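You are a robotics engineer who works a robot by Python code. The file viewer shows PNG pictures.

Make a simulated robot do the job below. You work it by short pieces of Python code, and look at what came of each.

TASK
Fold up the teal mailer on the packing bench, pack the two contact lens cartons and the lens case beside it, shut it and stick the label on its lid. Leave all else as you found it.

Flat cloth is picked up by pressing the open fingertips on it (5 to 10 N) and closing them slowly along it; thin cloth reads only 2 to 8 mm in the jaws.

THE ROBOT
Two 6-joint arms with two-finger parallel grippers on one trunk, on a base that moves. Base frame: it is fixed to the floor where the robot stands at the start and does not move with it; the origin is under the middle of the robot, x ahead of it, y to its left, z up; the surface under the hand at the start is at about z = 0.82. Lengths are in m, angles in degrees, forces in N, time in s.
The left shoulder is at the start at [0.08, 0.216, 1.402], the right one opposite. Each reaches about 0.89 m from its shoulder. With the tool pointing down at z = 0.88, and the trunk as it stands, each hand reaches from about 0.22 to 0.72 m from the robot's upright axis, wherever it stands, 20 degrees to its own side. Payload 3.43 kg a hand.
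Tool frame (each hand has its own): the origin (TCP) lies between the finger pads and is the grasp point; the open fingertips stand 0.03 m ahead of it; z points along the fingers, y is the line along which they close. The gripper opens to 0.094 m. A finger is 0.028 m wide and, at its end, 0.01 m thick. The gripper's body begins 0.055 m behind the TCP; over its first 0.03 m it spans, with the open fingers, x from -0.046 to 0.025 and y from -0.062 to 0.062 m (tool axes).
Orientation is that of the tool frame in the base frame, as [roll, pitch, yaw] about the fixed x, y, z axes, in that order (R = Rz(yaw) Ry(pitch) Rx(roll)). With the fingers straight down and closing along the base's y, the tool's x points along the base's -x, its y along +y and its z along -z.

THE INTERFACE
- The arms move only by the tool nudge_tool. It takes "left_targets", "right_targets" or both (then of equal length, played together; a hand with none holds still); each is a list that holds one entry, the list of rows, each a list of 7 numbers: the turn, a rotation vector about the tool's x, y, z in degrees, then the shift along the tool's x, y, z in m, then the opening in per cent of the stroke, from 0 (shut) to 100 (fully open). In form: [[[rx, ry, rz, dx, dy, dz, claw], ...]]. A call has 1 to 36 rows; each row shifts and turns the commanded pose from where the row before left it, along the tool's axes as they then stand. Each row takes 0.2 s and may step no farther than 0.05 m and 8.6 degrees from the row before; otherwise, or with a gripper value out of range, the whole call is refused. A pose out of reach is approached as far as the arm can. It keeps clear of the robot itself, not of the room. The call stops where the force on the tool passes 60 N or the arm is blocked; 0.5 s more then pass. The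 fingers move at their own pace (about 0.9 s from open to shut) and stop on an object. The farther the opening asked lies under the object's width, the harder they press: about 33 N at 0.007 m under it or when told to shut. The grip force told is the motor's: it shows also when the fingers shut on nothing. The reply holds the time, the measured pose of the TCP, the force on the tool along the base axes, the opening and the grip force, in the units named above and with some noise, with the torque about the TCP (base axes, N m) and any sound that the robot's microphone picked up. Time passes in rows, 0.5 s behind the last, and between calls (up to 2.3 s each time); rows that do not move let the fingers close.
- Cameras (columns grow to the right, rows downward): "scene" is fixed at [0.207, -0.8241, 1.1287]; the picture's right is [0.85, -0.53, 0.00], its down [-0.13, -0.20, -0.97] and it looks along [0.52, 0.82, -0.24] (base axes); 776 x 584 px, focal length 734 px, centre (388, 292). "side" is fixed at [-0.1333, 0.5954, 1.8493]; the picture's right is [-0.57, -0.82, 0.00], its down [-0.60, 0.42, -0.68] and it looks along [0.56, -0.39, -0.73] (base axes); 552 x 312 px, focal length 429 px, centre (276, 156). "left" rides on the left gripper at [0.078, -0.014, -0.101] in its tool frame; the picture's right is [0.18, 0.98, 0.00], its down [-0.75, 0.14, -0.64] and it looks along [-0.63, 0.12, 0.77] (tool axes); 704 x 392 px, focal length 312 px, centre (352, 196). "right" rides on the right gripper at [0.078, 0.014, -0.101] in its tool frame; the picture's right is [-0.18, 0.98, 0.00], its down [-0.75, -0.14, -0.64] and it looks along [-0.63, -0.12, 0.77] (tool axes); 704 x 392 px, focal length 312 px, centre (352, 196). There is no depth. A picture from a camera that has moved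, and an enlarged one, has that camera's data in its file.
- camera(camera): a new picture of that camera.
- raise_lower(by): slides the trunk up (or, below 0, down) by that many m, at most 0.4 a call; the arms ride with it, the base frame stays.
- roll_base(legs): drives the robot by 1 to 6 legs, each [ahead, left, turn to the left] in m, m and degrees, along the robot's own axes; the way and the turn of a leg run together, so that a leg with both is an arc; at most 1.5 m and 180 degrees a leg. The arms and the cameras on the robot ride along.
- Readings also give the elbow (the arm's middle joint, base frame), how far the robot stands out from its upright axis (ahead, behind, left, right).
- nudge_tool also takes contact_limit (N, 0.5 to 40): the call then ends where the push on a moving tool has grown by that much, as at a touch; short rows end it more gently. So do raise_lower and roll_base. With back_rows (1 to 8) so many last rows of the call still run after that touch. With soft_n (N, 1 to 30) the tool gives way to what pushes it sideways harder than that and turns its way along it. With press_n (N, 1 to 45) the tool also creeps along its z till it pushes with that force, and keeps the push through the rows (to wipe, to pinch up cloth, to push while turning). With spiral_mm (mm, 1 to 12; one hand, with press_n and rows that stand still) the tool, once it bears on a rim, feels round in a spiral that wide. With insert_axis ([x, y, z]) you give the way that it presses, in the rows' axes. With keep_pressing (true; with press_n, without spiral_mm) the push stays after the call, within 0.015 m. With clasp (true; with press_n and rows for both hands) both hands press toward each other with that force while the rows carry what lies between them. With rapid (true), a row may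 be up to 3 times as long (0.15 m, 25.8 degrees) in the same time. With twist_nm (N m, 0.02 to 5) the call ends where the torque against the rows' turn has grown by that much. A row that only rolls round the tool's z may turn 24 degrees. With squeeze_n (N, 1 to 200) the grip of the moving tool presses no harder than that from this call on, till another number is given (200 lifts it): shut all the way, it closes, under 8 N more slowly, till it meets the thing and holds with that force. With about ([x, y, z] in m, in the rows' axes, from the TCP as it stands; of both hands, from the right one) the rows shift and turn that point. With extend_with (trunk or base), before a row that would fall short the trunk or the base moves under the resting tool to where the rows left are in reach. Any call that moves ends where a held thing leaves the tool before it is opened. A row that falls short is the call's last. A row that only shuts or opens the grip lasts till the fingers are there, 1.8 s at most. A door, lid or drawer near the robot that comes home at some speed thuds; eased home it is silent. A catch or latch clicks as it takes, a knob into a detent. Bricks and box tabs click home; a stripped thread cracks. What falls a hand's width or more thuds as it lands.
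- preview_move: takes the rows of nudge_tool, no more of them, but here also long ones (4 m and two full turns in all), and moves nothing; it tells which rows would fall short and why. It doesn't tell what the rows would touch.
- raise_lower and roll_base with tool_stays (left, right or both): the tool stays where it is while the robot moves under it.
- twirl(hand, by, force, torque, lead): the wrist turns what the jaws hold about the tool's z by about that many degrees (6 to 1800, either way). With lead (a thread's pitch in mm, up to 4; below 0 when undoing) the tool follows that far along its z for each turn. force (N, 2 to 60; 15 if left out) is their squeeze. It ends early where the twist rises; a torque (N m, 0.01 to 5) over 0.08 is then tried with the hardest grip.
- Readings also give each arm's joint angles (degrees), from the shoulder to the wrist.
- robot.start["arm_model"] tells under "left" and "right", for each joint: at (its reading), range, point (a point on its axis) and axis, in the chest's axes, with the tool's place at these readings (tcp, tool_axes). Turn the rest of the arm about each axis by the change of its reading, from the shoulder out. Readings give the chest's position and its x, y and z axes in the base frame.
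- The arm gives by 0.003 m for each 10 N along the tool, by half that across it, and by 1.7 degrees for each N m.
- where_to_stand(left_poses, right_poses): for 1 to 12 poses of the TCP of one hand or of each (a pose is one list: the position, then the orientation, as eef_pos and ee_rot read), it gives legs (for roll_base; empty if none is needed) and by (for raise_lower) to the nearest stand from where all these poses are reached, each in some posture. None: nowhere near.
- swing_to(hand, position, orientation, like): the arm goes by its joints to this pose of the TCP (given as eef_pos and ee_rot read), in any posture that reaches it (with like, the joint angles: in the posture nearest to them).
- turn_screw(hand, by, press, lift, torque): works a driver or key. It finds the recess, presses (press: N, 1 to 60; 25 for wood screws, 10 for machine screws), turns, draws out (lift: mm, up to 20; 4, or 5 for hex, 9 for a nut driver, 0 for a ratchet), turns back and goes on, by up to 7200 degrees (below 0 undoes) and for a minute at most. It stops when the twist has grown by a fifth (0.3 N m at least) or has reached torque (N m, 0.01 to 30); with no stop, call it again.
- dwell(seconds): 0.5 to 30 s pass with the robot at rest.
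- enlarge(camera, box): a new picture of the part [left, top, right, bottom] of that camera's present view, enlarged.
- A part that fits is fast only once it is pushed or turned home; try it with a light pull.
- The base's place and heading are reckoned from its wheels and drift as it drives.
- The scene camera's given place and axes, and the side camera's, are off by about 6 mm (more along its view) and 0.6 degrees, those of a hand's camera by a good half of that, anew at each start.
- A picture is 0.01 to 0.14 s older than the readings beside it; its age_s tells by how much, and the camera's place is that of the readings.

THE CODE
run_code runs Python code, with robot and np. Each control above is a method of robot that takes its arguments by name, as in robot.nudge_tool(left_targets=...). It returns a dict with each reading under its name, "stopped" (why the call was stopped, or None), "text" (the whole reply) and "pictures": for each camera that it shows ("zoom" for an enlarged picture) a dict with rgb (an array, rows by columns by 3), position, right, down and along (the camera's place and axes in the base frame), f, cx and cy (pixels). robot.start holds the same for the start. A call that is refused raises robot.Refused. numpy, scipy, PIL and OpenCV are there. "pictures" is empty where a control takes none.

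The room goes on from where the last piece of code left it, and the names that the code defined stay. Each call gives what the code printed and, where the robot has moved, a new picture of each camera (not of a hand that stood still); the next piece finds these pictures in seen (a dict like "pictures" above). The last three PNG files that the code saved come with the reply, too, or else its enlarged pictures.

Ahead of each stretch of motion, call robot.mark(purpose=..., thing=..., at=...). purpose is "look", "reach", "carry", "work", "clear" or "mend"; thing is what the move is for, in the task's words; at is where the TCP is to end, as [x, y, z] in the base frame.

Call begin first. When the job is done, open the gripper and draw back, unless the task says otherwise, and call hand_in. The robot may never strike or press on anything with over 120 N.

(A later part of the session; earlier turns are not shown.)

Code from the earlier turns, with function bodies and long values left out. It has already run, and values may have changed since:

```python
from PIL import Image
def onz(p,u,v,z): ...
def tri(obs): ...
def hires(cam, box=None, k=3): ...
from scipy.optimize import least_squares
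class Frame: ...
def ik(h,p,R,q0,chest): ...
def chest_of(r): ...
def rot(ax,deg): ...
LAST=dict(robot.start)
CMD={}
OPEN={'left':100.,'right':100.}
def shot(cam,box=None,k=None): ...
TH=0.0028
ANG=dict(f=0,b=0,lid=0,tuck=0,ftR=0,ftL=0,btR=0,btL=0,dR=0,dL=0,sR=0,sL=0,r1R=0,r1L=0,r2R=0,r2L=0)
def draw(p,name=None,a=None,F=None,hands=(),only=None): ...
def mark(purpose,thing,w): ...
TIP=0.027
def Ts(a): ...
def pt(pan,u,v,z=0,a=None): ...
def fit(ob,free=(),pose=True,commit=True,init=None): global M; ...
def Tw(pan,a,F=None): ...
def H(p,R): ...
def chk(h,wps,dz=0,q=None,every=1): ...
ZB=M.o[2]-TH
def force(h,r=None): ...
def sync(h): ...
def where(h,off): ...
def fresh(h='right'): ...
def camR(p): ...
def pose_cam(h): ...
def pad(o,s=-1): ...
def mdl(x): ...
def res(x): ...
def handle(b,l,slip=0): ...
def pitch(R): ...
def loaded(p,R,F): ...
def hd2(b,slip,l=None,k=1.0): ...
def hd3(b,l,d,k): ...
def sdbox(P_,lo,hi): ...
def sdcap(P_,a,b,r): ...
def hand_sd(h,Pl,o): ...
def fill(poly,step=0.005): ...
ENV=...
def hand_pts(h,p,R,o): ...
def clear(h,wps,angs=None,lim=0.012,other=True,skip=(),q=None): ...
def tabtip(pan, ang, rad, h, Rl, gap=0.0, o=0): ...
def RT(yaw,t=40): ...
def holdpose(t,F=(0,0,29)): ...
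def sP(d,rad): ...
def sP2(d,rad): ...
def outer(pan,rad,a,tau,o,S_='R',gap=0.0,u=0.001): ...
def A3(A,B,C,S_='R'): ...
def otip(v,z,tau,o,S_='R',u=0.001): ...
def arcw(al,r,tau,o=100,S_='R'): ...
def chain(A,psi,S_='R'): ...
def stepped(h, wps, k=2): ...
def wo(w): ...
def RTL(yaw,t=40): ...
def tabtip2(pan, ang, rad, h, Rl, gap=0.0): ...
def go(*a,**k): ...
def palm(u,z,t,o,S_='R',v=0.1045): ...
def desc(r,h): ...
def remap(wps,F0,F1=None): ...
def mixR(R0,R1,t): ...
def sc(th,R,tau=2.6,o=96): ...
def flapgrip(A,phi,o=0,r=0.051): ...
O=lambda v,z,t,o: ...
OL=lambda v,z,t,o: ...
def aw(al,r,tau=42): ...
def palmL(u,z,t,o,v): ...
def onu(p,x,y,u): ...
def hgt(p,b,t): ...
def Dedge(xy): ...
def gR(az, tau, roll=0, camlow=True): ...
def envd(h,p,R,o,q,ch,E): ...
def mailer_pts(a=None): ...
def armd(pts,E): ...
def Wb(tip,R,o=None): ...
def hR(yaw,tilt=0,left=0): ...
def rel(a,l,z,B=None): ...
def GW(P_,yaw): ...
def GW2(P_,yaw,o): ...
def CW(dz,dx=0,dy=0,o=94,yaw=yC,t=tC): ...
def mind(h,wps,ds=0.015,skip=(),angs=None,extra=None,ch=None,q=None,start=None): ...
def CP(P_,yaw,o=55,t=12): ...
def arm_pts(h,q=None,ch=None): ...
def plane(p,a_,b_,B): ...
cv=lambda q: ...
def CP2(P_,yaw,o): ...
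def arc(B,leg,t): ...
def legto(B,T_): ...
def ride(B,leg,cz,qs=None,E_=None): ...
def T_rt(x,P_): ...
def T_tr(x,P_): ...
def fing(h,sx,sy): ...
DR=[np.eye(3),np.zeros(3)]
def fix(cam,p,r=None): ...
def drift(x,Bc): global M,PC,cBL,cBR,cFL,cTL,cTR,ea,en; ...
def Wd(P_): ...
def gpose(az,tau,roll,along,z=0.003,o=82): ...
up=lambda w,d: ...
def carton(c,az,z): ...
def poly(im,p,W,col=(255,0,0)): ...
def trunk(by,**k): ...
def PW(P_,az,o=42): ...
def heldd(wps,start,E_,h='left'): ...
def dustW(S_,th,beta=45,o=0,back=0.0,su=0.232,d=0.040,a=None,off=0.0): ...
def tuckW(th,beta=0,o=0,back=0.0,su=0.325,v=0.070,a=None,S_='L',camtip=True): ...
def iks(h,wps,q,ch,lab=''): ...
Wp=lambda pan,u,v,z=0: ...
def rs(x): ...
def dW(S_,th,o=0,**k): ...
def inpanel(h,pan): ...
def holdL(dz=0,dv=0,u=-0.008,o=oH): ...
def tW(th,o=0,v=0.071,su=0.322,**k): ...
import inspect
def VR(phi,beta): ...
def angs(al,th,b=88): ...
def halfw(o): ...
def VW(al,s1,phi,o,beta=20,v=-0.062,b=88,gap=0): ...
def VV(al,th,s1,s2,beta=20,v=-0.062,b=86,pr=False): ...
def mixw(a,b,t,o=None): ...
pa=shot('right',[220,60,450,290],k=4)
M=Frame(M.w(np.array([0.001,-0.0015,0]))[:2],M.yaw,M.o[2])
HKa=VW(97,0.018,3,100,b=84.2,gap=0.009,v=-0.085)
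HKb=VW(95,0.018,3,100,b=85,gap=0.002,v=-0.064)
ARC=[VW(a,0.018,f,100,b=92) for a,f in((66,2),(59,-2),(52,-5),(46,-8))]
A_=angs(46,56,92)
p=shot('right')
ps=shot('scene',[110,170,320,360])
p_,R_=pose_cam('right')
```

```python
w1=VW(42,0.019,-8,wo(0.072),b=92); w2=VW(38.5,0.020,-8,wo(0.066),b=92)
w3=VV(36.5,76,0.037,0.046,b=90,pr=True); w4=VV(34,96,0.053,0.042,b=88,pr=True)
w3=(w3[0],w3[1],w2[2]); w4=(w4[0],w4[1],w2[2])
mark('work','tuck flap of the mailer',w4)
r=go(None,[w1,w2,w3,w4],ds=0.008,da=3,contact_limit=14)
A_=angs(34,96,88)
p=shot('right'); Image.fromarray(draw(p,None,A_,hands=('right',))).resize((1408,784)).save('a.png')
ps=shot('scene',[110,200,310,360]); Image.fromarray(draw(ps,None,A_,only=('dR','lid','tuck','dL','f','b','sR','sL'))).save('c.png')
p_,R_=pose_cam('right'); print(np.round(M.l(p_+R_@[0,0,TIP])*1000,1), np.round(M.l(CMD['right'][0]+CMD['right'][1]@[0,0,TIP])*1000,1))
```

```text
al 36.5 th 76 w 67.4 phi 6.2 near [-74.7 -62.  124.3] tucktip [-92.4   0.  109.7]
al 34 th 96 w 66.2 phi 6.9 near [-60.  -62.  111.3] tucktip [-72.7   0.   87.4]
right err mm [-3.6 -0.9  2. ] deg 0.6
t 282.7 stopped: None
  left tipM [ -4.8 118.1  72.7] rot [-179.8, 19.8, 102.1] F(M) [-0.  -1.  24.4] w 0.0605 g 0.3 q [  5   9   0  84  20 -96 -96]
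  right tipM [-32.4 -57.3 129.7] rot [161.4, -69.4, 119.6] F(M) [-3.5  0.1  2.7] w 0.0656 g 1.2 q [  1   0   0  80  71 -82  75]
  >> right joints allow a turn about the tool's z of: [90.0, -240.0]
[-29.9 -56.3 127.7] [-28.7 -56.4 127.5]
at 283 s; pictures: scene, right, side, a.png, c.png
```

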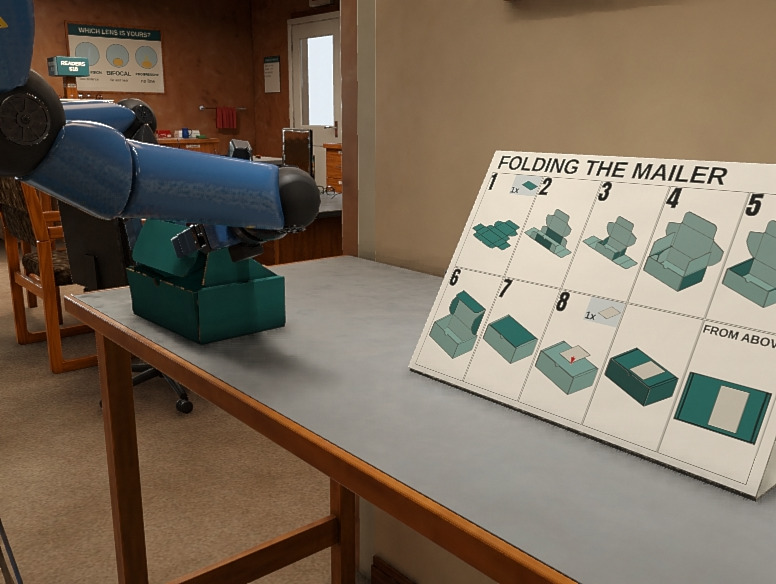

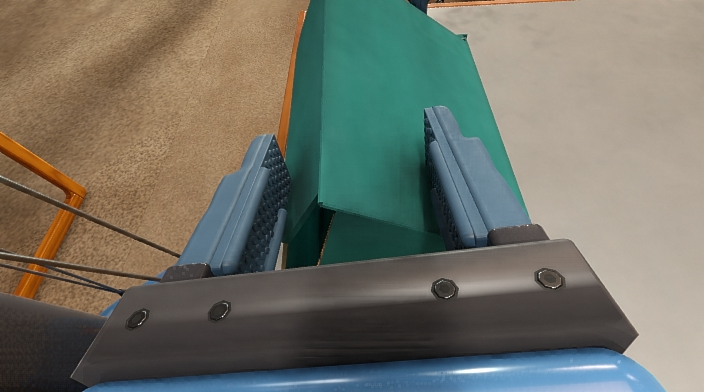

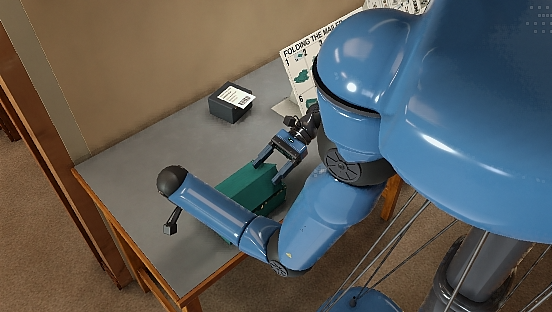

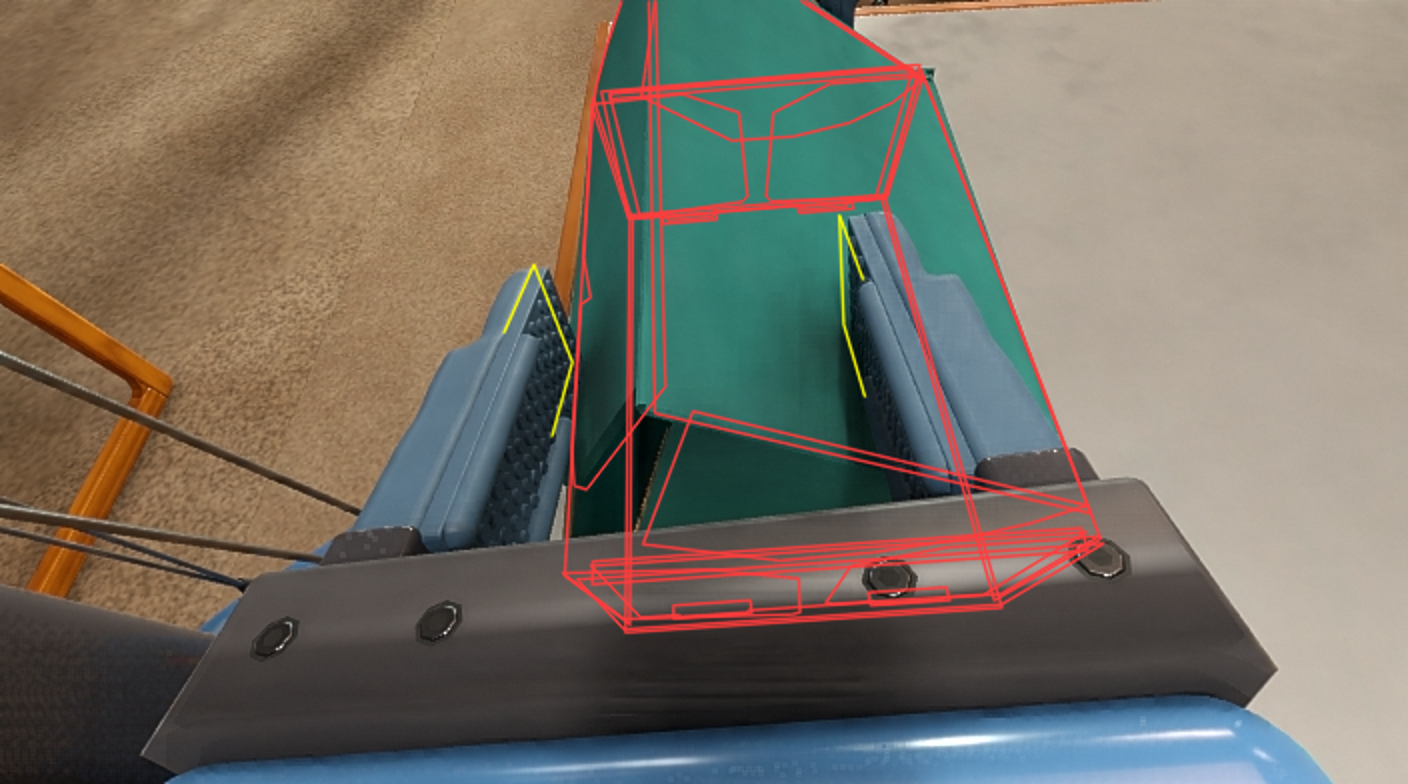

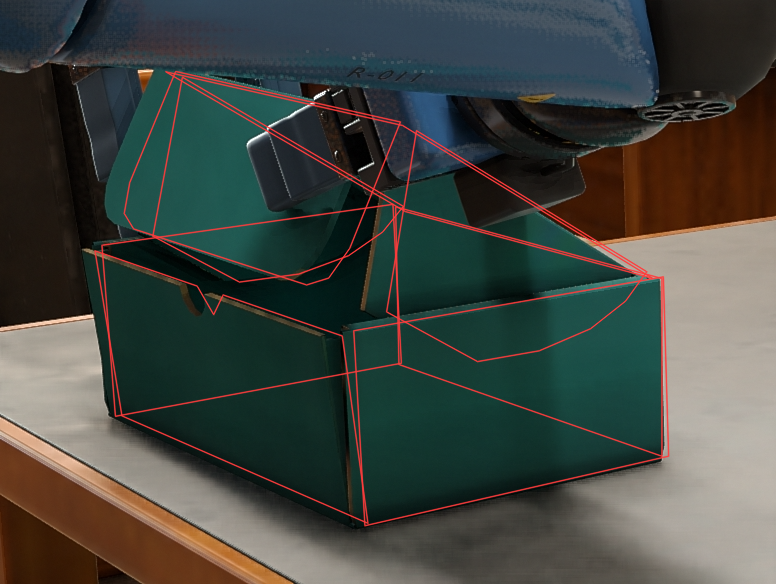

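```python
pa=shot('right',[250,130,400,280],k=6); Image.fromarray(np.clip(np.asarray(pa['rgb']).astype(float)**0.8*3.4,0,255).astype(np.uint8)).save('a.png'); print(pa['rgb'].shape)
ps=shot('scene',[120,235,230,315],k=8); Image.fromarray(np.clip(np.asarray(ps['rgb']).astype(float)**0.8*4.2,0,255).astype(np.uint8)).save('b.png'); print(ps['rgb'].shape)
pd=shot('side',[200,140,310,260]); Image.fromarray(np.asarray(pd['rgb']).astype(np.uint8)).save('c.png')
```

```text
(900, 900, 3)
(640, 880, 3)
at 283 s; pictures: a.png, b.png, c.png
```

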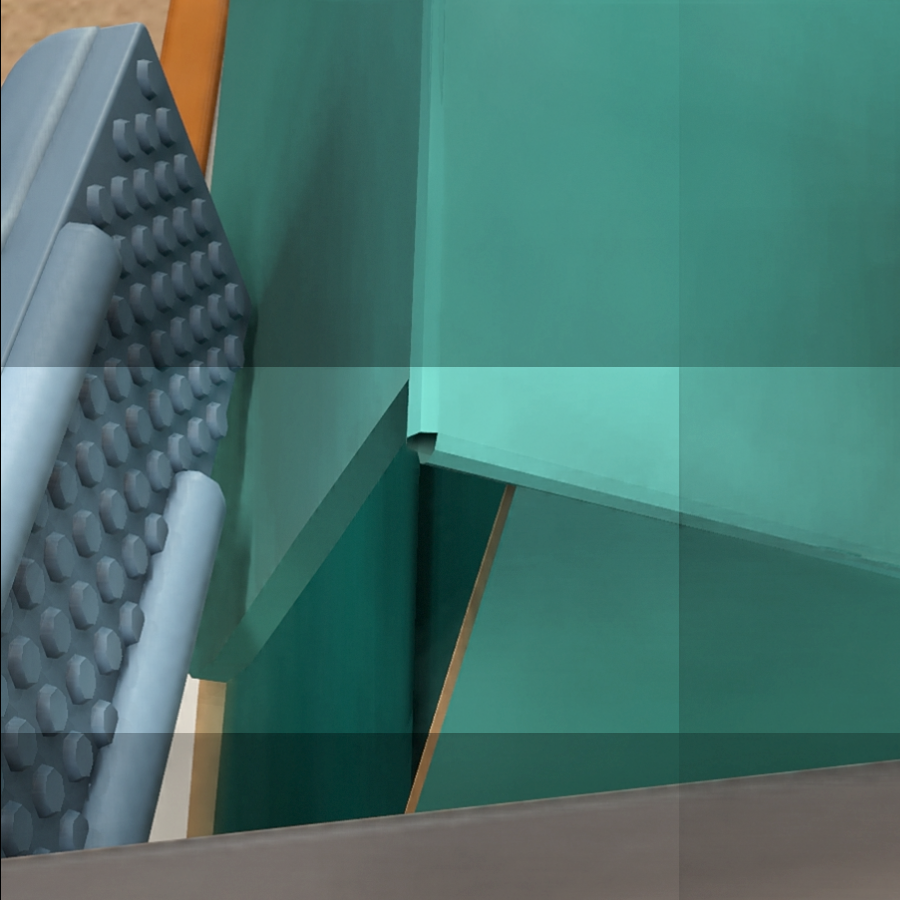

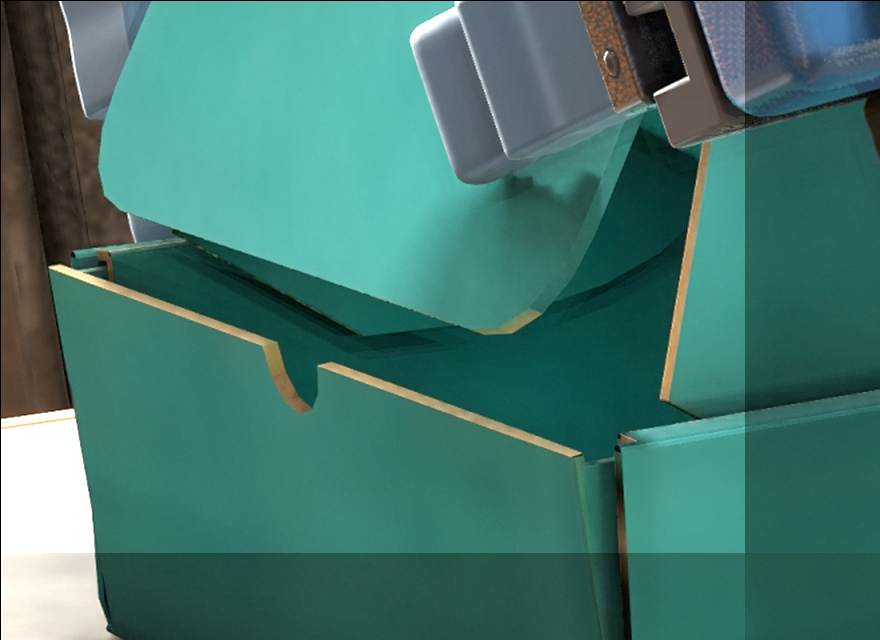

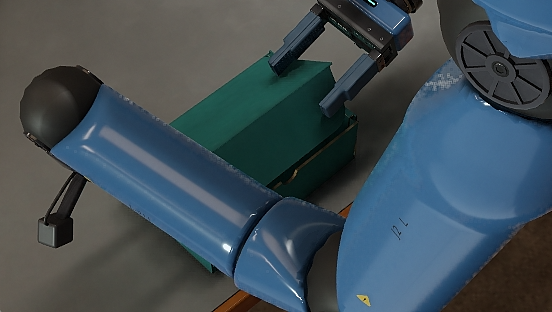

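```python
ob=[(ps,'f',(-.143,.1045,-TH),(50,267)),(ps,'f',(-.143,-.1045,-TH),(571,458)),(ps,'f',(-.143,-.1045,0),(582,455)),
(ps,'tuck',(.346,-.073,-TH),(483,334)),(ps,'tuck',(.346,.073,-TH),(120,211)),(ps,'dR',(.248,-.1625,-TH),(671,403)),(ps,'sR',(-.0698,-.183,-TH),(622,447)),(ps,'f',(-.069,.1045,-TH),(108,630))]
F1,a1=fit(ob,free=('f','lid','tuck'),pose=True,commit=False,init=dict(b=92,lid=52,tuck=92,dR=89))
print('alpha',180-92-a1['lid'],'tip outer',np.round(pt('tuck',.346,0,-TH,a1)*1000,1),'wall inner top',np.round(pt('f',-.143,0,0,a1)*1000,1))
T=pt('tuck',.346,0,-TH,a1); H=pt('b',.1435,0,-TH/2,a1); rad=np.linalg.norm((T-H)[[0,2]]); print('H',np.round(H*1000,1),'rad',rad,'u at wall level',H[0]-rad)
# hand camera
print(M.l(onz(pa,(225,682),M.o[2]+0.0725)), M.l(onz(pa,(197,682),M.o[2]+0.0725)))
for z in(0.086,0.092): print(z,M.l(onz(pa,(190,676),M.o[2]+z)))
print('K',M.l(onz(pa,(422,445),M.o[2]+0.152)))
```

```text
pose [0.541  0.2537 0.8253] 11.39 shift [-1.3  4.3  0. ] {'f': 84.6, 'lid': 53.4, 'tuck': 97.7}
res mm [-0.3  0.6 -0.1  0.1  0.6 -0.1  0.1  0.3 -0.3  0.2 -1.3 -0.7  0.2 -0.3  0.8  0. ]
alpha 34.615766852189594 tip outer [-76.   0.  88.] wall inner top [-74.5   0.   72.4]
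H [66.4  0.  73.1] rad 0.14316755101812295 u at wall level -0.07676756352245925
Traceback (most recent call last):
  File "code192", line 7, in <module>
    print(M.l(onz(pa,(225,682),M.o[2]+0.0725)), M.l(onz(pa,(197,682),M.o[2]+0.0725)))
              ~~~^^^^^^^^^^^^^^^^^^^^^^^^^^^^
TypeError: onz() missing 1 required positional argument: 'z'
at 283 s; pictures: none, as the robot has not moved
```

```python
def corners(w,F=None):
    F=F or M; p,R,o=w
    return [F.l(p+R@np.array([-0.0135,s*halfw(o),TIP-0.001])) for s in(1,-1)]
def solveV(c1,c2,b):
    def res(x):
        T=Ts(angs(x[0],x[1],b)); return [(np.linalg.inv(T['lid'])@np.r_[c1,1])[2]+TH,(np.linalg.inv(T['tuck'])@np.r_[c2,1])[2]+TH]
    x=least_squares(res,[30,95]).x; a=angs(x[0],x[1],b); T=Ts(a)
    s1=0.277-(np.linalg.inv(T['lid'])@np.r_[c1,1])[0]; s2=(np.linalg.inv(T['tuck'])@np.r_[c2,1])[0]-0.277
    return np.round(x,1),np.round([s1*1000,s2*1000],1),np.round(pt('tuck',.346,0,-TH,a)*1000,1)
p_,R_=pose_cam('right'); now=(p_,R_,LAST['right_width']/0.00094)
for F in(M,F1): print(np.round(np.array(corners(now,F))*1000,1),solveV(*corners(now,F),92))
print(M.l(onz(pa,225,682,M.o[2]+0.0725)), M.l(onz(pa,197,682,M.o[2]+0.0725)))
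for z in(0.086,0.092): print(z,M.l(onz(pa,190,676,M.o[2]+z)))
print('K',M.l(onz(pa,422,445,M.o[2]+0.150)))
```

```text
[[  4.6 -61.8 119.2]
 [-61.6 -61.9 111.6]] (array([ 35.7, 101.1]), array([56.4, 43.9]), array([-72. ,   0. ,  88.9]))
[[  6.8 -66.  119.2]
 [-59.4 -67.  111.6]] (array([ 36.7, 104. ]), array([58.1, 45.2]), array([-68.6,   0. ,  89.7]))
[-0.07227131 -0.07889111  0.0725    ] [-0.0750356  -0.07868362  0.0725    ]
0.086 [-0.07202204 -0.08370258  0.086     ]
0.092 [-0.07035792 -0.08623577  0.092     ]
K [-0.04187248 -0.09772092  0.15      ]
at 283 s; pictures: none, as the robot has not moved
```

```python
from scipy.optimize import brentq
o_=OPEN['right']; wnow=2*halfw(o_)
def VVw(al,th,s2,b=92):
    a=angs(al,th,b); f=lambda s1: np.linalg.norm(pt('lid',0.277-s1,0,-TH,a)-pt('tuck',0.277+s2,0,-TH,a))-wnow
    s1=brentq(f,0.03,0.09); w=VV(al,th,s1,s2,b=b,pr=True); print('  s1',round(s1,4)); return (w[0],w[1],o_)
Wd_=[VVw(34,107,0.043),VVw(29,107.5,0.0425),VVw(24,107.5,0.042)]
mark('work','tuck flap of the mailer',Wd_[-1])
r=go(None,Wd_,ds=0.005,da=2.5,contact_limit=9)
p_,R_=pose_cam('right'); now=(p_,R_,LAST['right_width']/0.00094); print(np.round(np.array(corners(now))*1000,1),solveV(*corners(now),92))
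ps=shot('scene',[120,235,300,350],k=5); Image.fromarray(np.clip(np.asarray(ps['rgb']).astype(float)**0.8*4.2,0,255).astype(np.uint8)).save('b.png')
```

```text
al 34 th 107 w 66.0 phi 6.6 near [-58.2 -62.  107. ] tucktip [-65.8   0.   82.1]
  s1 0.0614
al 29 th 107.5 w 66.0 phi 10.9 near [-60.2 -62.   96.4] tucktip [-65.5   0.   70.4]
  s1 0.0621
al 24 th 107.5 w 66.0 phi 15.4 near [-61.7 -62.   85.8] tucktip [-64.8   0.   59. ]
  s1 0.0623
right err mm [-3.1 -0.4  0.7] deg 0.3
t 284.1 stopped: None
  left tipM [ -4.8 118.2  72.7] rot [-179.7, 19.8, 102.1] F(M) [-0.6 -0.6 26.1] w 0.0605 g 1.1 q [  5   9   0  84  20 -96 -96]
  right tipM [-36.3 -56.8 107.3] rot [141.0, -65.2, 138.6] F(M) [-2.7  0.9  1.5] w 0.0657 g 2.2 q [  1  -1   0  76  73 -78  63]
  >> right joints allow a turn about the tool's z of: [110.0, -230.0]
[[  1.6 -61.9 103.9]
 [-62.7 -62.1  86.2]] (array([ 24.3, 106.1]), array([61.8, 42.5]), array([-66.5,   0. ,  59.9]))
at 284 s; pictures: scene, right, side, b.png
```

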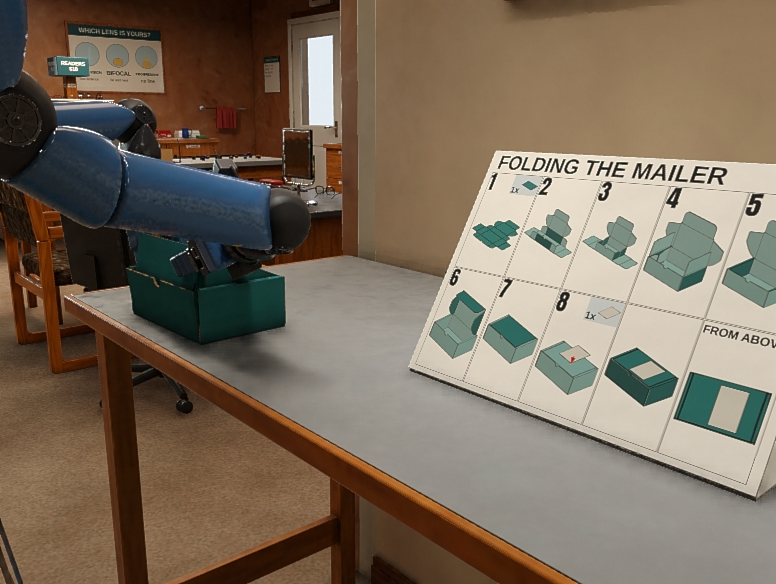

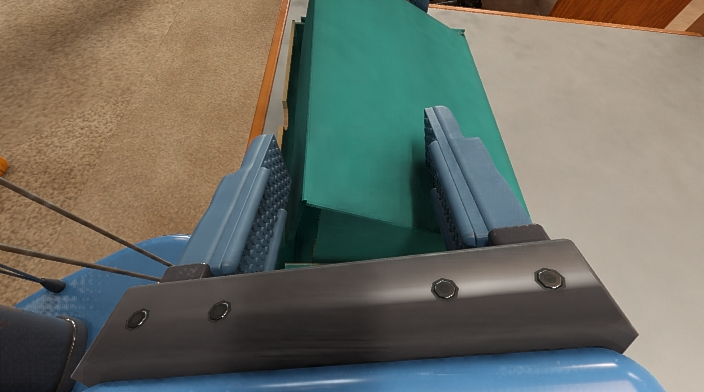

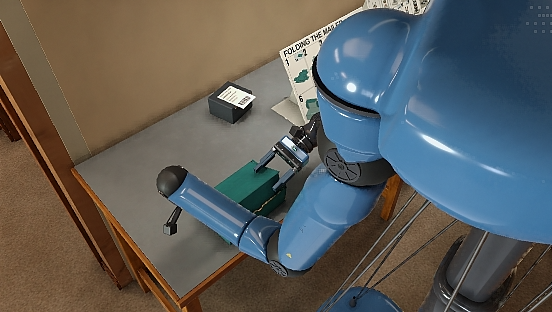

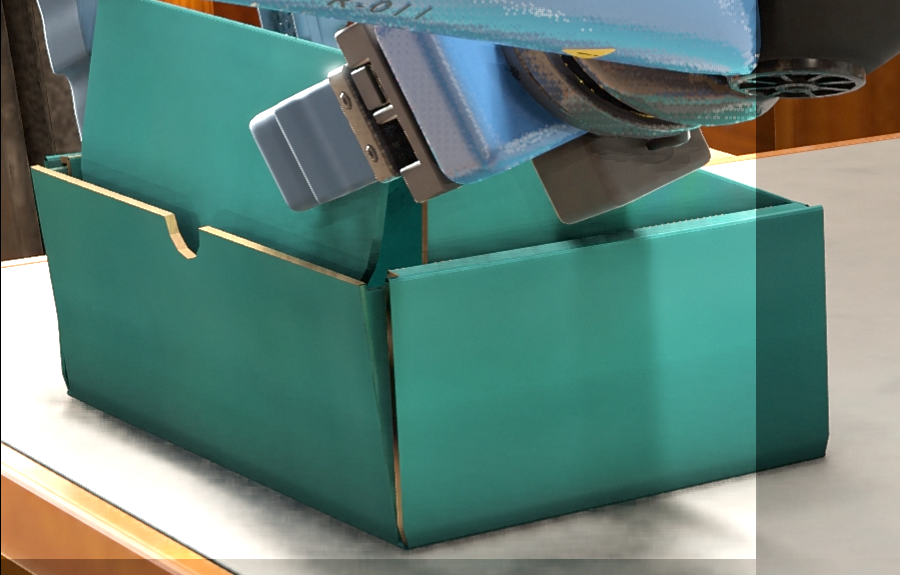

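```python
Wd_=[VW(21,0.057,8,o_,b=92),VW(13,0.047,-1,o_,b=92),VW(5,0.039,-4,o_,b=92),VW(-0.8,0.036,-4,o_,b=92)]
clear('right',Wd_,angs=[angs(a,t,92) for a,t in((21,101),(13,98),(5,94),(0,92))],lim=0.02,skip=('lid',))
mark('work','lid of the mailer',Wd_[-1])
r=go(None,Wd_,ds=0.005,da=2.5,contact_limit=16)
print(r['text'])
p_,R_=pose_cam('right'); now=(p_,R_,LAST['right_width']/0.00094); print(np.round(np.array(corners(now))*1000,1))
ps=shot('scene',[120,235,300,350],k=5); Image.fromarray(np.clip(np.asarray(ps['rgb']).astype(float)**0.8*4.2,0,255).astype(np.uint8)).save('b.png')
```

```text
0 q [  1   0   0  76  72 -80  70]  low 97 fing-f 19, fing-tuck 6, fing-dR 10
1 q [  1   0   0  76  71 -83  79]  low 99 fing-tuck 19, fing-dR 11
2 q [  0   0   0  74  71 -83  80]  low 87 fing-dR 11, fing-r1R 18, fing-r2R 18
3 q [  0   0   0  72  71 -83  78]  low 78 fing-ftR 15, fing-dR 9, fing-sR 12, fing-r1R 9, fing-r2R 9
right err mm [-2.6 -0.8  2.2] deg 0.4
t 287.1 stopped: None
  left tipM [ -4.7 118.2  72.7] rot [-179.7, 19.8, 102.1] F(M) [-1.4 -0.7 25.7] w 0.0605 g 0.2 q [  5   9   0  84  20 -96 -96]
  right tipM [-65.9 -57.2  90. ] rot [-168.1, -69.8, 91.3] F(M) [-0.3  0.4  1.5] w 0.0648 g 0.0 q [  1   0   0  73  72 -83  78]
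  >> right joints allow a turn about the tool's z of: [90.0, -250.0]
time: 287.1
left_eef_pos: [0.512, 0.3733, 0.9234]
left_ee_rot: [-179.7, 19.8, 102.1]
left_wrist_force: [-1.2, -1.0, 25.7]
left_still pressing with: 26
left_ft_torque: [-0.52, 0.37, -0.05]
left_width: 0.0605
left_finger_force: 0.2
left_joint angles: [4.6, 8.9, 0.0, 84.4, 19.7, -96.2, -96.4]
left_elbow: [0.1991, 0.333, 1.1373]
right_eef_pos: [0.497, 0.1553, 0.9244]
right_ee_rot: [-168.1, -69.8, 91.3]
right_wrist_force: [-0.4, 0.3, 1.5]
right_ft_torque: [0.07, -0.07, -0.03]
right_width: 0.0648
right_finger_force: 0.0
right_joint angles: [0.6, -0.5, 0.0, 73.0, 71.5, -83.1, 78.3]
right_elbow: [0.2629, -0.1054, 1.1222]
right joints allow a turn about the tool's z of: [90.0, -250.0]
trunk travel left (down, up): [-0.817, 0.023]
robot x, y, heading: [0.0957, 0.0669, 15.6]
stands out: [0.535, 0.397, 0.379, 0.375]
chest position: [0.0918, 0.0694, 1.4864]
chest axes: [[0.9634, 0.2682, 0.0024], [-0.2682, 0.9634, 0.0009], [-0.002, -0.0015, 1.0]]
[[-32.  -61.9  74.2]
 [-97.7 -61.8  78.7]]
at 287 s; pictures: scene, right, side, b.png
```

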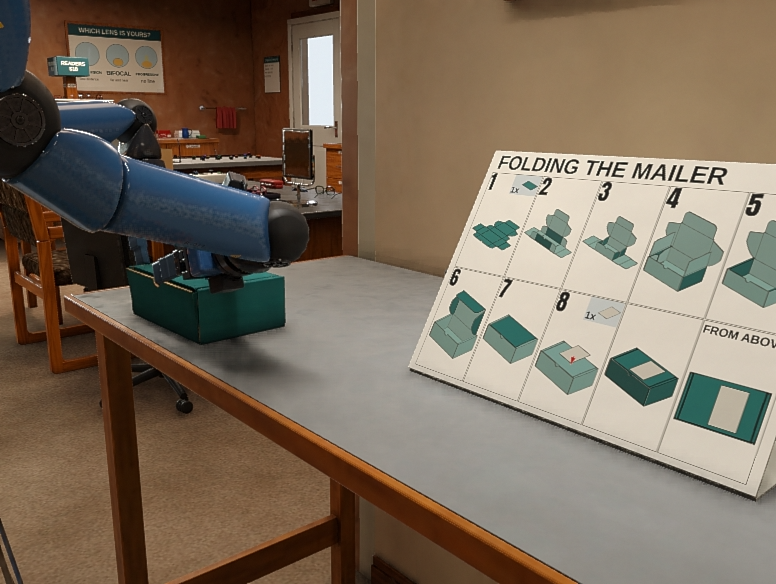

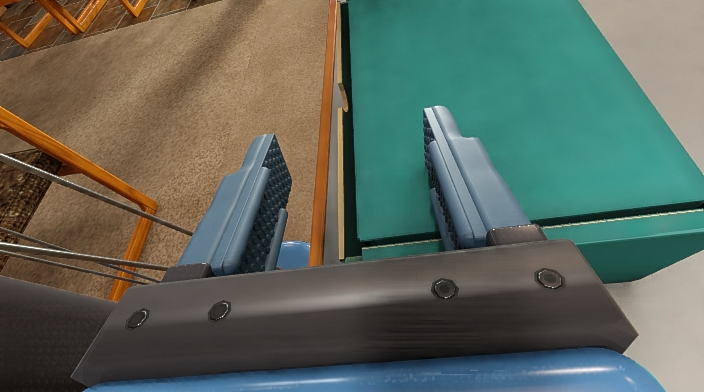

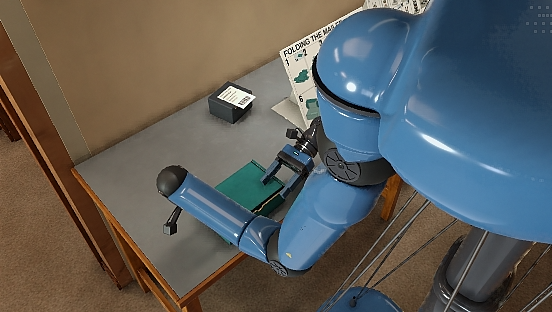

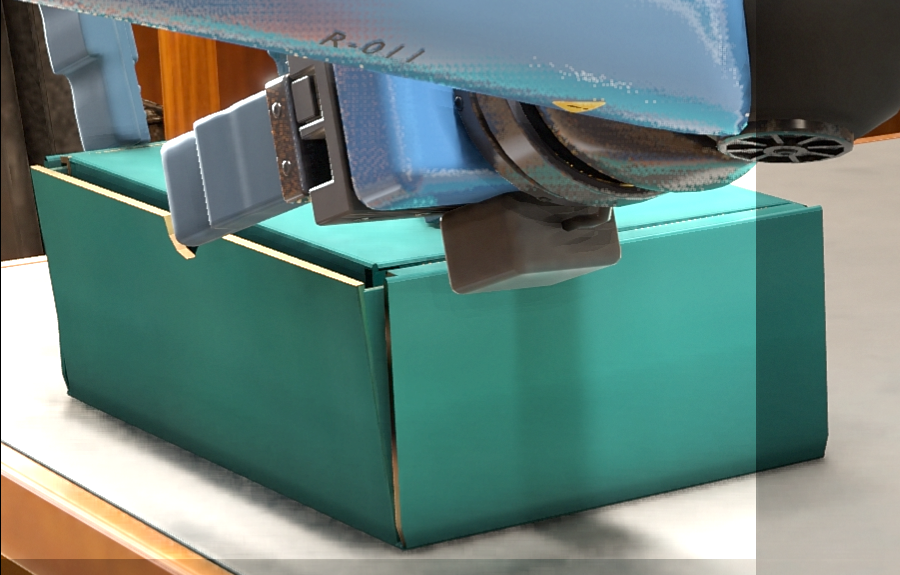

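```python
w=VW(-3.6,0.036,-4,o_,b=92)
mark('work','lid of the mailer',w)
r=go(None,[w],ds=0.001,da=2.5,contact_limit=9)
print([l for l in r['text'].split('\n') if 'sound' in l.lower() or 'click' in l.lower() or 'heard' in l.lower()])
p_,R_=pose_cam('right'); now=(p_,R_,LAST['right_width']/0.00094); print(np.round(np.array(corners(now))*1000,1))
ps=shot('scene',[120,235,300,350],k=5); Image.fromarray(np.clip(np.asarray(ps['rgb']).astype(float)**0.8*4.2,0,255).astype(np.uint8)).save('b.png')
```

```text
right err mm [-0.7 -0.1  2.8] deg 0.2
t 288.4 stopped: None
  left tipM [ -4.7 118.2  72.7] rot [-179.7, 19.8, 102.1] F(M) [-0.7 -0.7 26.3] w 0.0605 g 0.3 q [  5   9   0  84  20 -96 -96]
  right tipM [-63.7 -56.6  85.8] rot [-168.4, -69.8, 91.3] F(M) [-1.3  0.6  3.2] w 0.0647 g 0.1 q [  1   0   0  72  72 -83  77]
  >> right joints allow a turn about the tool's z of: [90.0, -250.0]
[]
[[-29.8 -63.   70.1]
 [-95.4 -63.1  74.5]]
at 288 s; pictures: scene, right, side, b.png
```

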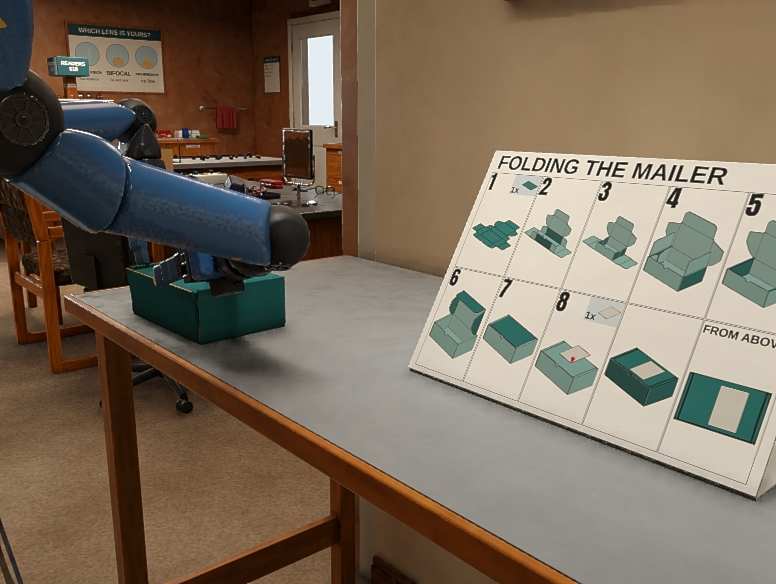

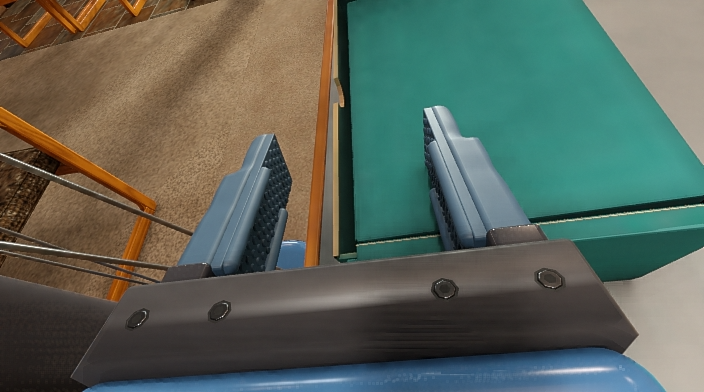

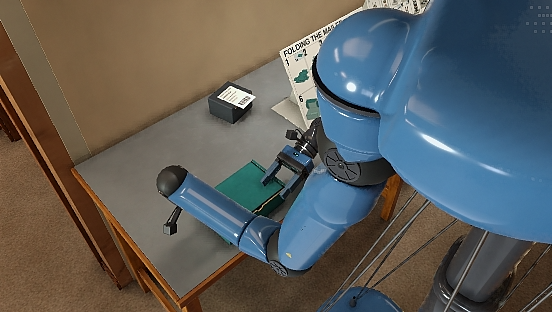

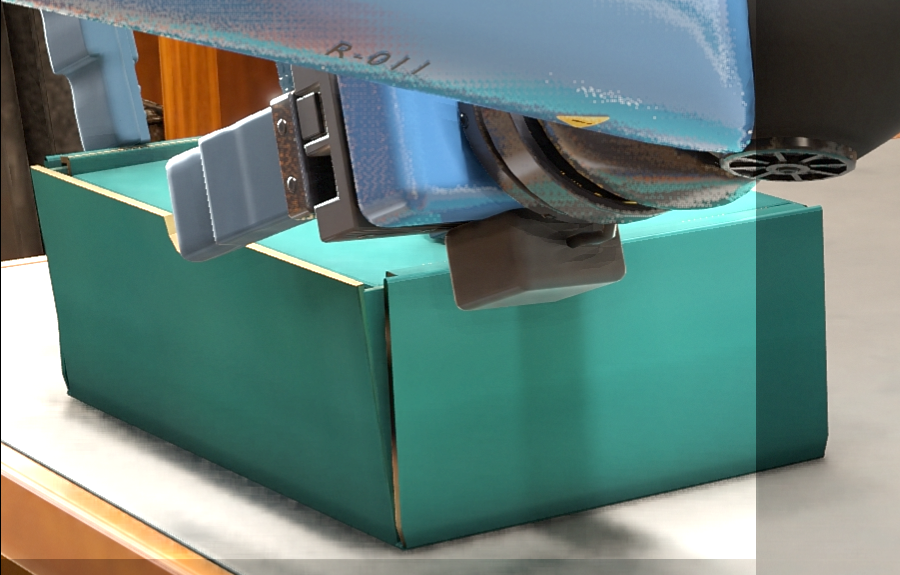

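```python
pc=shot('scene',[520,280,776,470],k=5); Image.fromarray(np.asarray(pc['rgb']).astype(np.uint8)).save('a.png')
pl_=shot('side',[195,72,275,132],k=12); Image.fromarray(np.asarray(pl_['rgb']).astype(np.uint8)).save('b.png'); print(pl_['rgb'].shape)
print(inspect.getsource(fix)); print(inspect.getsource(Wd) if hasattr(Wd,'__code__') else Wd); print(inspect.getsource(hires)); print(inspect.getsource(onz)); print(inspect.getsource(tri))
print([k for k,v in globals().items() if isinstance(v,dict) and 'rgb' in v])
```

```text
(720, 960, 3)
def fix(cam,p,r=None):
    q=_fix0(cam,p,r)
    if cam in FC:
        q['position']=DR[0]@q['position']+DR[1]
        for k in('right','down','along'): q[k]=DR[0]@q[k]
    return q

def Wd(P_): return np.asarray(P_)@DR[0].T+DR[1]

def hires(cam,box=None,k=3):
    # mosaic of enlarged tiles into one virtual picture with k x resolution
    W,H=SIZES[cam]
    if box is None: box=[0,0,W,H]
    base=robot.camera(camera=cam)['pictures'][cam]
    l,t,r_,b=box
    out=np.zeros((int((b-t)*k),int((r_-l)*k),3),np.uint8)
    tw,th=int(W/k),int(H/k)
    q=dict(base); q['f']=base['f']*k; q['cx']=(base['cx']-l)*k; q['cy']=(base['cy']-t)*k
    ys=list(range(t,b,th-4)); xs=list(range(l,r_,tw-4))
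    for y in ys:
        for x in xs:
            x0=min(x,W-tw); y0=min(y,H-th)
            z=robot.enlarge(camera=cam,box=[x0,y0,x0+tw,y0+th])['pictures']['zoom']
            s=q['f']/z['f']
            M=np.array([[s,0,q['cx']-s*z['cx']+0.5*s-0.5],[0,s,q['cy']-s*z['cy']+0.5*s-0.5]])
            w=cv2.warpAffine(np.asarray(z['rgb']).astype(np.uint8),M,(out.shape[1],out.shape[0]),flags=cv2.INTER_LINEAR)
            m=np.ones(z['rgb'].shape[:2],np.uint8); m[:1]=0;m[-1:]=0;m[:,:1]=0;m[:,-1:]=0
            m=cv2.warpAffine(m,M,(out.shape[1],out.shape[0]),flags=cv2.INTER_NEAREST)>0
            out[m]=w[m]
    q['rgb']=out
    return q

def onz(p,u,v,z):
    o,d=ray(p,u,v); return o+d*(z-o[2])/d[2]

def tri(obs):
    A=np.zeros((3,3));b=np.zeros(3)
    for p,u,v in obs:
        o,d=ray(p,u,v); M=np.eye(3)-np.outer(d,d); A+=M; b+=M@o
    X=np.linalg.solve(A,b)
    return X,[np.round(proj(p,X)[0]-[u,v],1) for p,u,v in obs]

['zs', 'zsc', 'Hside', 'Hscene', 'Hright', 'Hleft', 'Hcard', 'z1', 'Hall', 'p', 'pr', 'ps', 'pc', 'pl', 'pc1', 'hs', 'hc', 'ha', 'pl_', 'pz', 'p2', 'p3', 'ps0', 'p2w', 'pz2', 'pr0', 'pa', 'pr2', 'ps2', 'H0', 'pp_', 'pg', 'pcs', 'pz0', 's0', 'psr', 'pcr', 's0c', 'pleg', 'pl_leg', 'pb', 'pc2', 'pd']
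at 288 s; pictures: a.png, b.png
```

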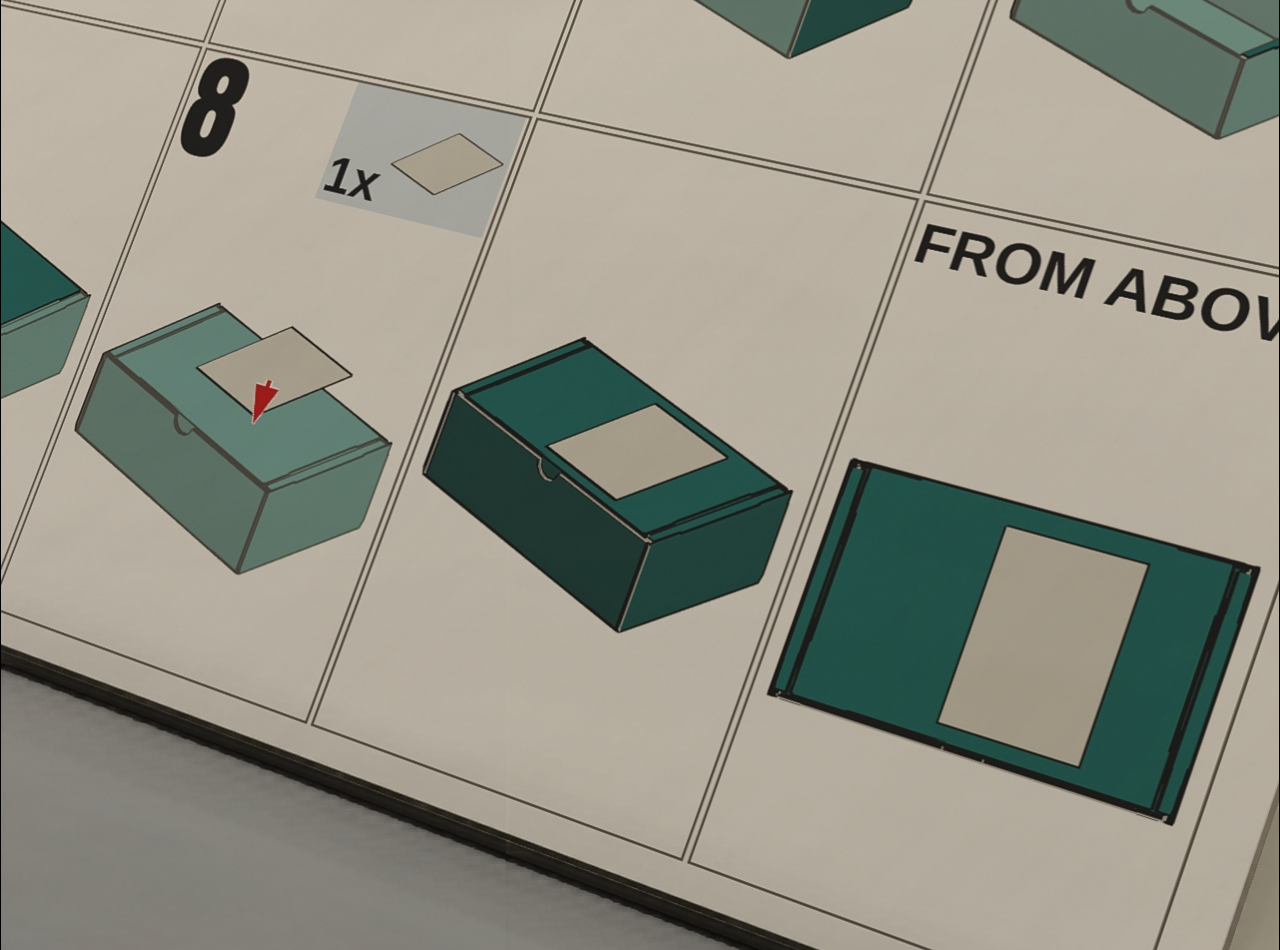

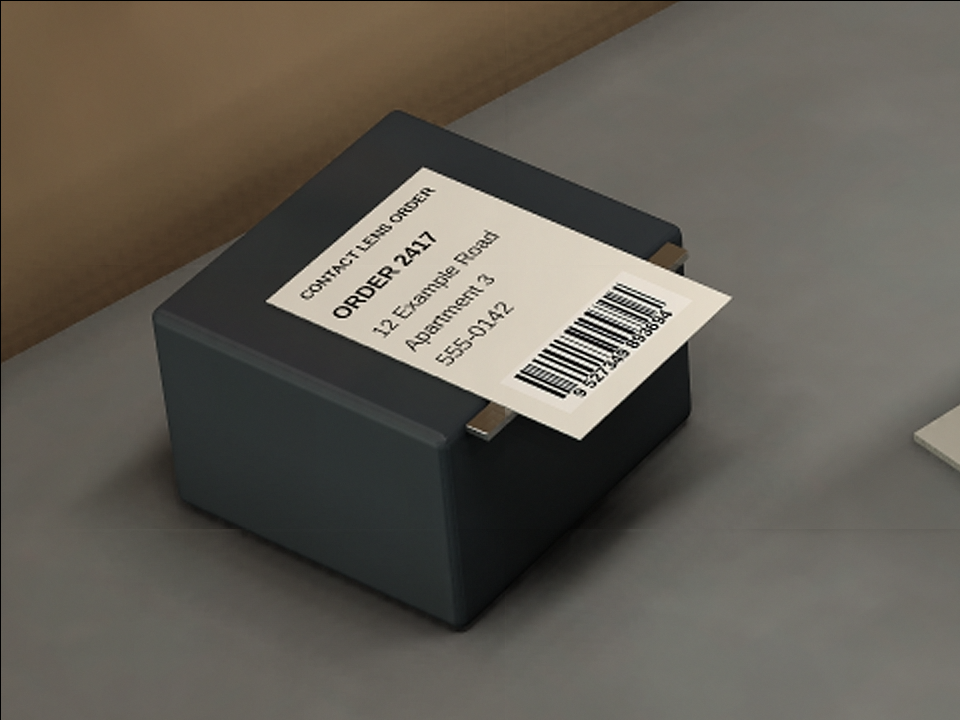

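```python
for z in(0.894,0.897,0.900):
    C=np.array([onz(pl_,*uv,z) for uv in((581,440),(732,297),(422,167),(266,301))]); print(z,np.round(C[:,:2],4).tolist(),np.round([np.linalg.norm(C[i]-C[(i+1)%4]) for i in range(4)],4), np.degrees(np.arctan2(*(C[2]+C[3]-C[0]-C[1])[[1,0]])))
print('plate',np.round([onz(pl_,*uv,0.895) for uv in((465,425),(488,434),(688,254),(668,244))],4))
print('strut',np.round(onz(pl_,914,437,ZB+0.003),4),np.round(onz(pl_,959,403,ZB+0.003),4),np.round(onz(pl_,959,468,ZB+0.003),4))
for k,v in ENV.items(): print(k,v.shape,np.round(v.min(0),3),np.round(v.max(0),3))
print(DR)
```

```text
0.894 [[0.8539, 0.0561], [0.8845, -0.014], [0.9894, 0.0309], [0.9593, 0.1007]] [0.0765 0.1141 0.0761 0.1144] 23.031569734962037
0.897 [[0.8507, 0.0578], [0.8813, -0.0121], [0.9858, 0.0326], [0.9558, 0.1023]] [0.0763 0.1137 0.0759 0.1141] 23.031569734962005
0.9 [[0.8476, 0.0595], [0.8781, -0.0102], [0.9823, 0.0344], [0.9524, 0.1038]] [0.076  0.1133 0.0756 0.1137] 23.031569734962044
plate [[ 0.877   0.0809  0.895 ]
 [ 0.8699  0.0774  0.895 ]
 [ 0.9078 -0.0132  0.895 ]
 [ 0.9151 -0.0108  0.895 ]]
strut [ 0.8694 -0.0675  0.8255] [ 0.875  -0.0879  0.8255] [ 0.8497 -0.0709  0.8255]
card (2776, 3) [ 0.685 -0.513  0.823] [ 0.945 -0.07   1.087]
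disp (1683, 3) [ 0.852 -0.016  0.83 ] [1.026 0.127 0.897]
wall (2124, 3) [ 1.035 -0.407  0.825] [1.153 0.278 1.245]
[array([[ 0.99996252, -0.00865807,  0.        ],
       [ 0.00865807,  0.99996252,  0.        ],
       [ 0.        ,  0.        ,  1.        ]]), array([-0.00018666, -0.00270935,  0.        ])]
at 288 s; pictures: none, as the robot has not moved
```

```python
ANG.update(angs(-2,90,92)); ANG['dR']=90
def LR(hd,pitch=0,roll=90):
    # fingers along heading hd, pitched down; roll 90: camera to the left, -90: to the right, 0: camera up
    z=np.array([1.,0,0]); x=np.array([0,np.sin(np.radians(roll)),np.cos(np.radians(roll))])
    return rot([0,0,1],hd)@rot([0,1,0],pitch)@np.stack([x,np.cross(z,x),z],1)
LN=np.array([0.868,0.0217,0.896]); LH=23.0
dirh=lambda h: np.array([np.cos(np.radians(h)),np.sin(np.radians(h)),0])
B0=np.array(LAST['robot x, y, heading']); ch0=chest_of(LAST)
Em=dict(ENV,mailer=mailer_pts())
def chk(h,w,q,ch,E=Em,lim=0.04):
    q,e,pts=ik(h,w[0],w[1],q,ch); msg=[]
    for n,Pw in E.items():
        d=hand_sd(h,(Pw-w[0])@w[1],w[2]); d['fore']=sdcap(Pw,pts[3],pts[5],0.055); d['upper']=sdcap(Pw,pts[1],pts[3],0.07)
        for k,v in d.items():
            if v.min()<lim: msg.append('%s-%s %.0f'%(k,n,v.min()*1000))
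    return q,'q%s %s elbow %s wr %s %s'%(np.round(q[[0,1,3,4,5,6]]).astype(int).tolist(),'' if e<1e-3 else 'FAIL %.3f'%e,np.round(pts[3],2),np.round(pts[5],2),', '.join(msg))
q0=np.array(LAST['right_joint angles'])
for cz in(1.486,1.43,1.38):
  for hd in(5,14,23):
    ch=(np.array([ch0[0][0],ch0[0][1],cz]),ch0[1])
    w=Wb(LN+0.014*dirh(LH),LR(hd,2,90),30)
    for seed in([-20,40,0,40,0,40,90],):
        q,m=chk('right',w,np.array(seed,float),ch); print(cz,hd,m)
        w2=Wb(M.w(np.array([-0.048,-0.02,0.084])),LR(M.yaw+hd-LH,5,90),0)
        q,m=chk('right',w2,q,ch,E={}); print('      place',m)
```

```text
1.486 5 q[-1, 36, 2, 12, 50, 83] FAIL 0.047 elbow [ 0.46 -0.05  1.22] wr [ 0.62 -0.    0.94] fing-disp 13
      place q[-37, 124, 2, 86, 115, 172] FAIL 1.093 elbow [0.4  0.1  1.72] wr [0.57 0.33 1.88] 
1.486 14 q[4, 36, 2, -3, 49, 91] FAIL 0.045 elbow [ 0.46 -0.07  1.21] wr [ 0.63 -0.03  0.94] body-card 34, wrist-card 36, fing-disp 13
      place q[-26, 124, 2, 113, 57, 172] FAIL 1.143 elbow [0.43 0.07 1.72] wr [0.64 0.25 1.88] 
1.486 23 q[9, 36, 3, -17, 50, 99] FAIL 0.050 elbow [ 0.47 -0.09  1.22] wr [ 0.64 -0.07  0.94] body-card 12, wrist-card 7, fing-disp 13
      place q[-6, 124, 2, -115, 75, -172] FAIL 1.007 elbow [ 0.49 -0.01  1.72] wr [0.74 0.09 1.88] 
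1.43 5 q[-1, 40, 2, 15, 49, 81] FAIL 0.003 elbow [ 0.48 -0.04  1.18] wr [0.66 0.01 0.92] fing-disp 13
      place q[-36, 124, 2, 75, 115, 172] FAIL 1.070 elbow [0.4  0.1  1.66] wr [0.57 0.32 1.82] 
1.43 14 q[4, 33, 15, -4, 40, 93]  elbow [ 0.45 -0.07  1.15] wr [ 0.66 -0.03  0.9 ] body-card 34, wrist-card 36, fore-card 38, fing-disp 13
      place q[-67, 0, 71, 91, 78, 18]  elbow [ 0.23 -0.08  1.07] wr [0.27 0.21 0.93] 
1.43 23 q[9, 41, 2, -20, 51, 102] FAIL 0.005 elbow [ 0.49 -0.08  1.18] wr [ 0.68 -0.06  0.93] body-card 12, wrist-card 7, fore-card 6, fing-disp 13
      place q[-4, 124, 2, -60, 59, -172] FAIL 1.112 elbow [ 0.49 -0.02  1.66] wr [0.75 0.07 1.82] 
1.38 5 q[-1, 20, 49, 32, 22, 60]  elbow [ 0.38 -0.07  1.05] wr [0.65 0.01 0.9 ] fing-disp 13
      place q[-68, 3, 77, 95, 88, 10]  elbow [ 0.23 -0.06  1.02] wr [0.27 0.24 0.93] 
1.38 14 q[4, 19, 50, -8, 19, 97]  elbow [ 0.38 -0.09  1.05] wr [ 0.66 -0.03  0.9 ] body-card 34, wrist-card 36, fore-card 37, fing-disp 13
      place q[-67, -3, 84, 93, 79, 8]  elbow [ 0.23 -0.1   1.02] wr [0.27 0.21 0.93] 
1.38 23 q[9, 20, 48, -41, 25, 128]  elbow [ 0.39 -0.1   1.05] wr [ 0.67 -0.06  0.9 ] body-card 12, wrist-card 7, fore-card 8, fing-disp 13
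      place q[-65, -8, 89, 92, 68, 8]  elbow [ 0.22 -0.13  1.02] wr [0.27 0.17 0.93]
at 288 s; pictures: none, as the robot has not moved
```

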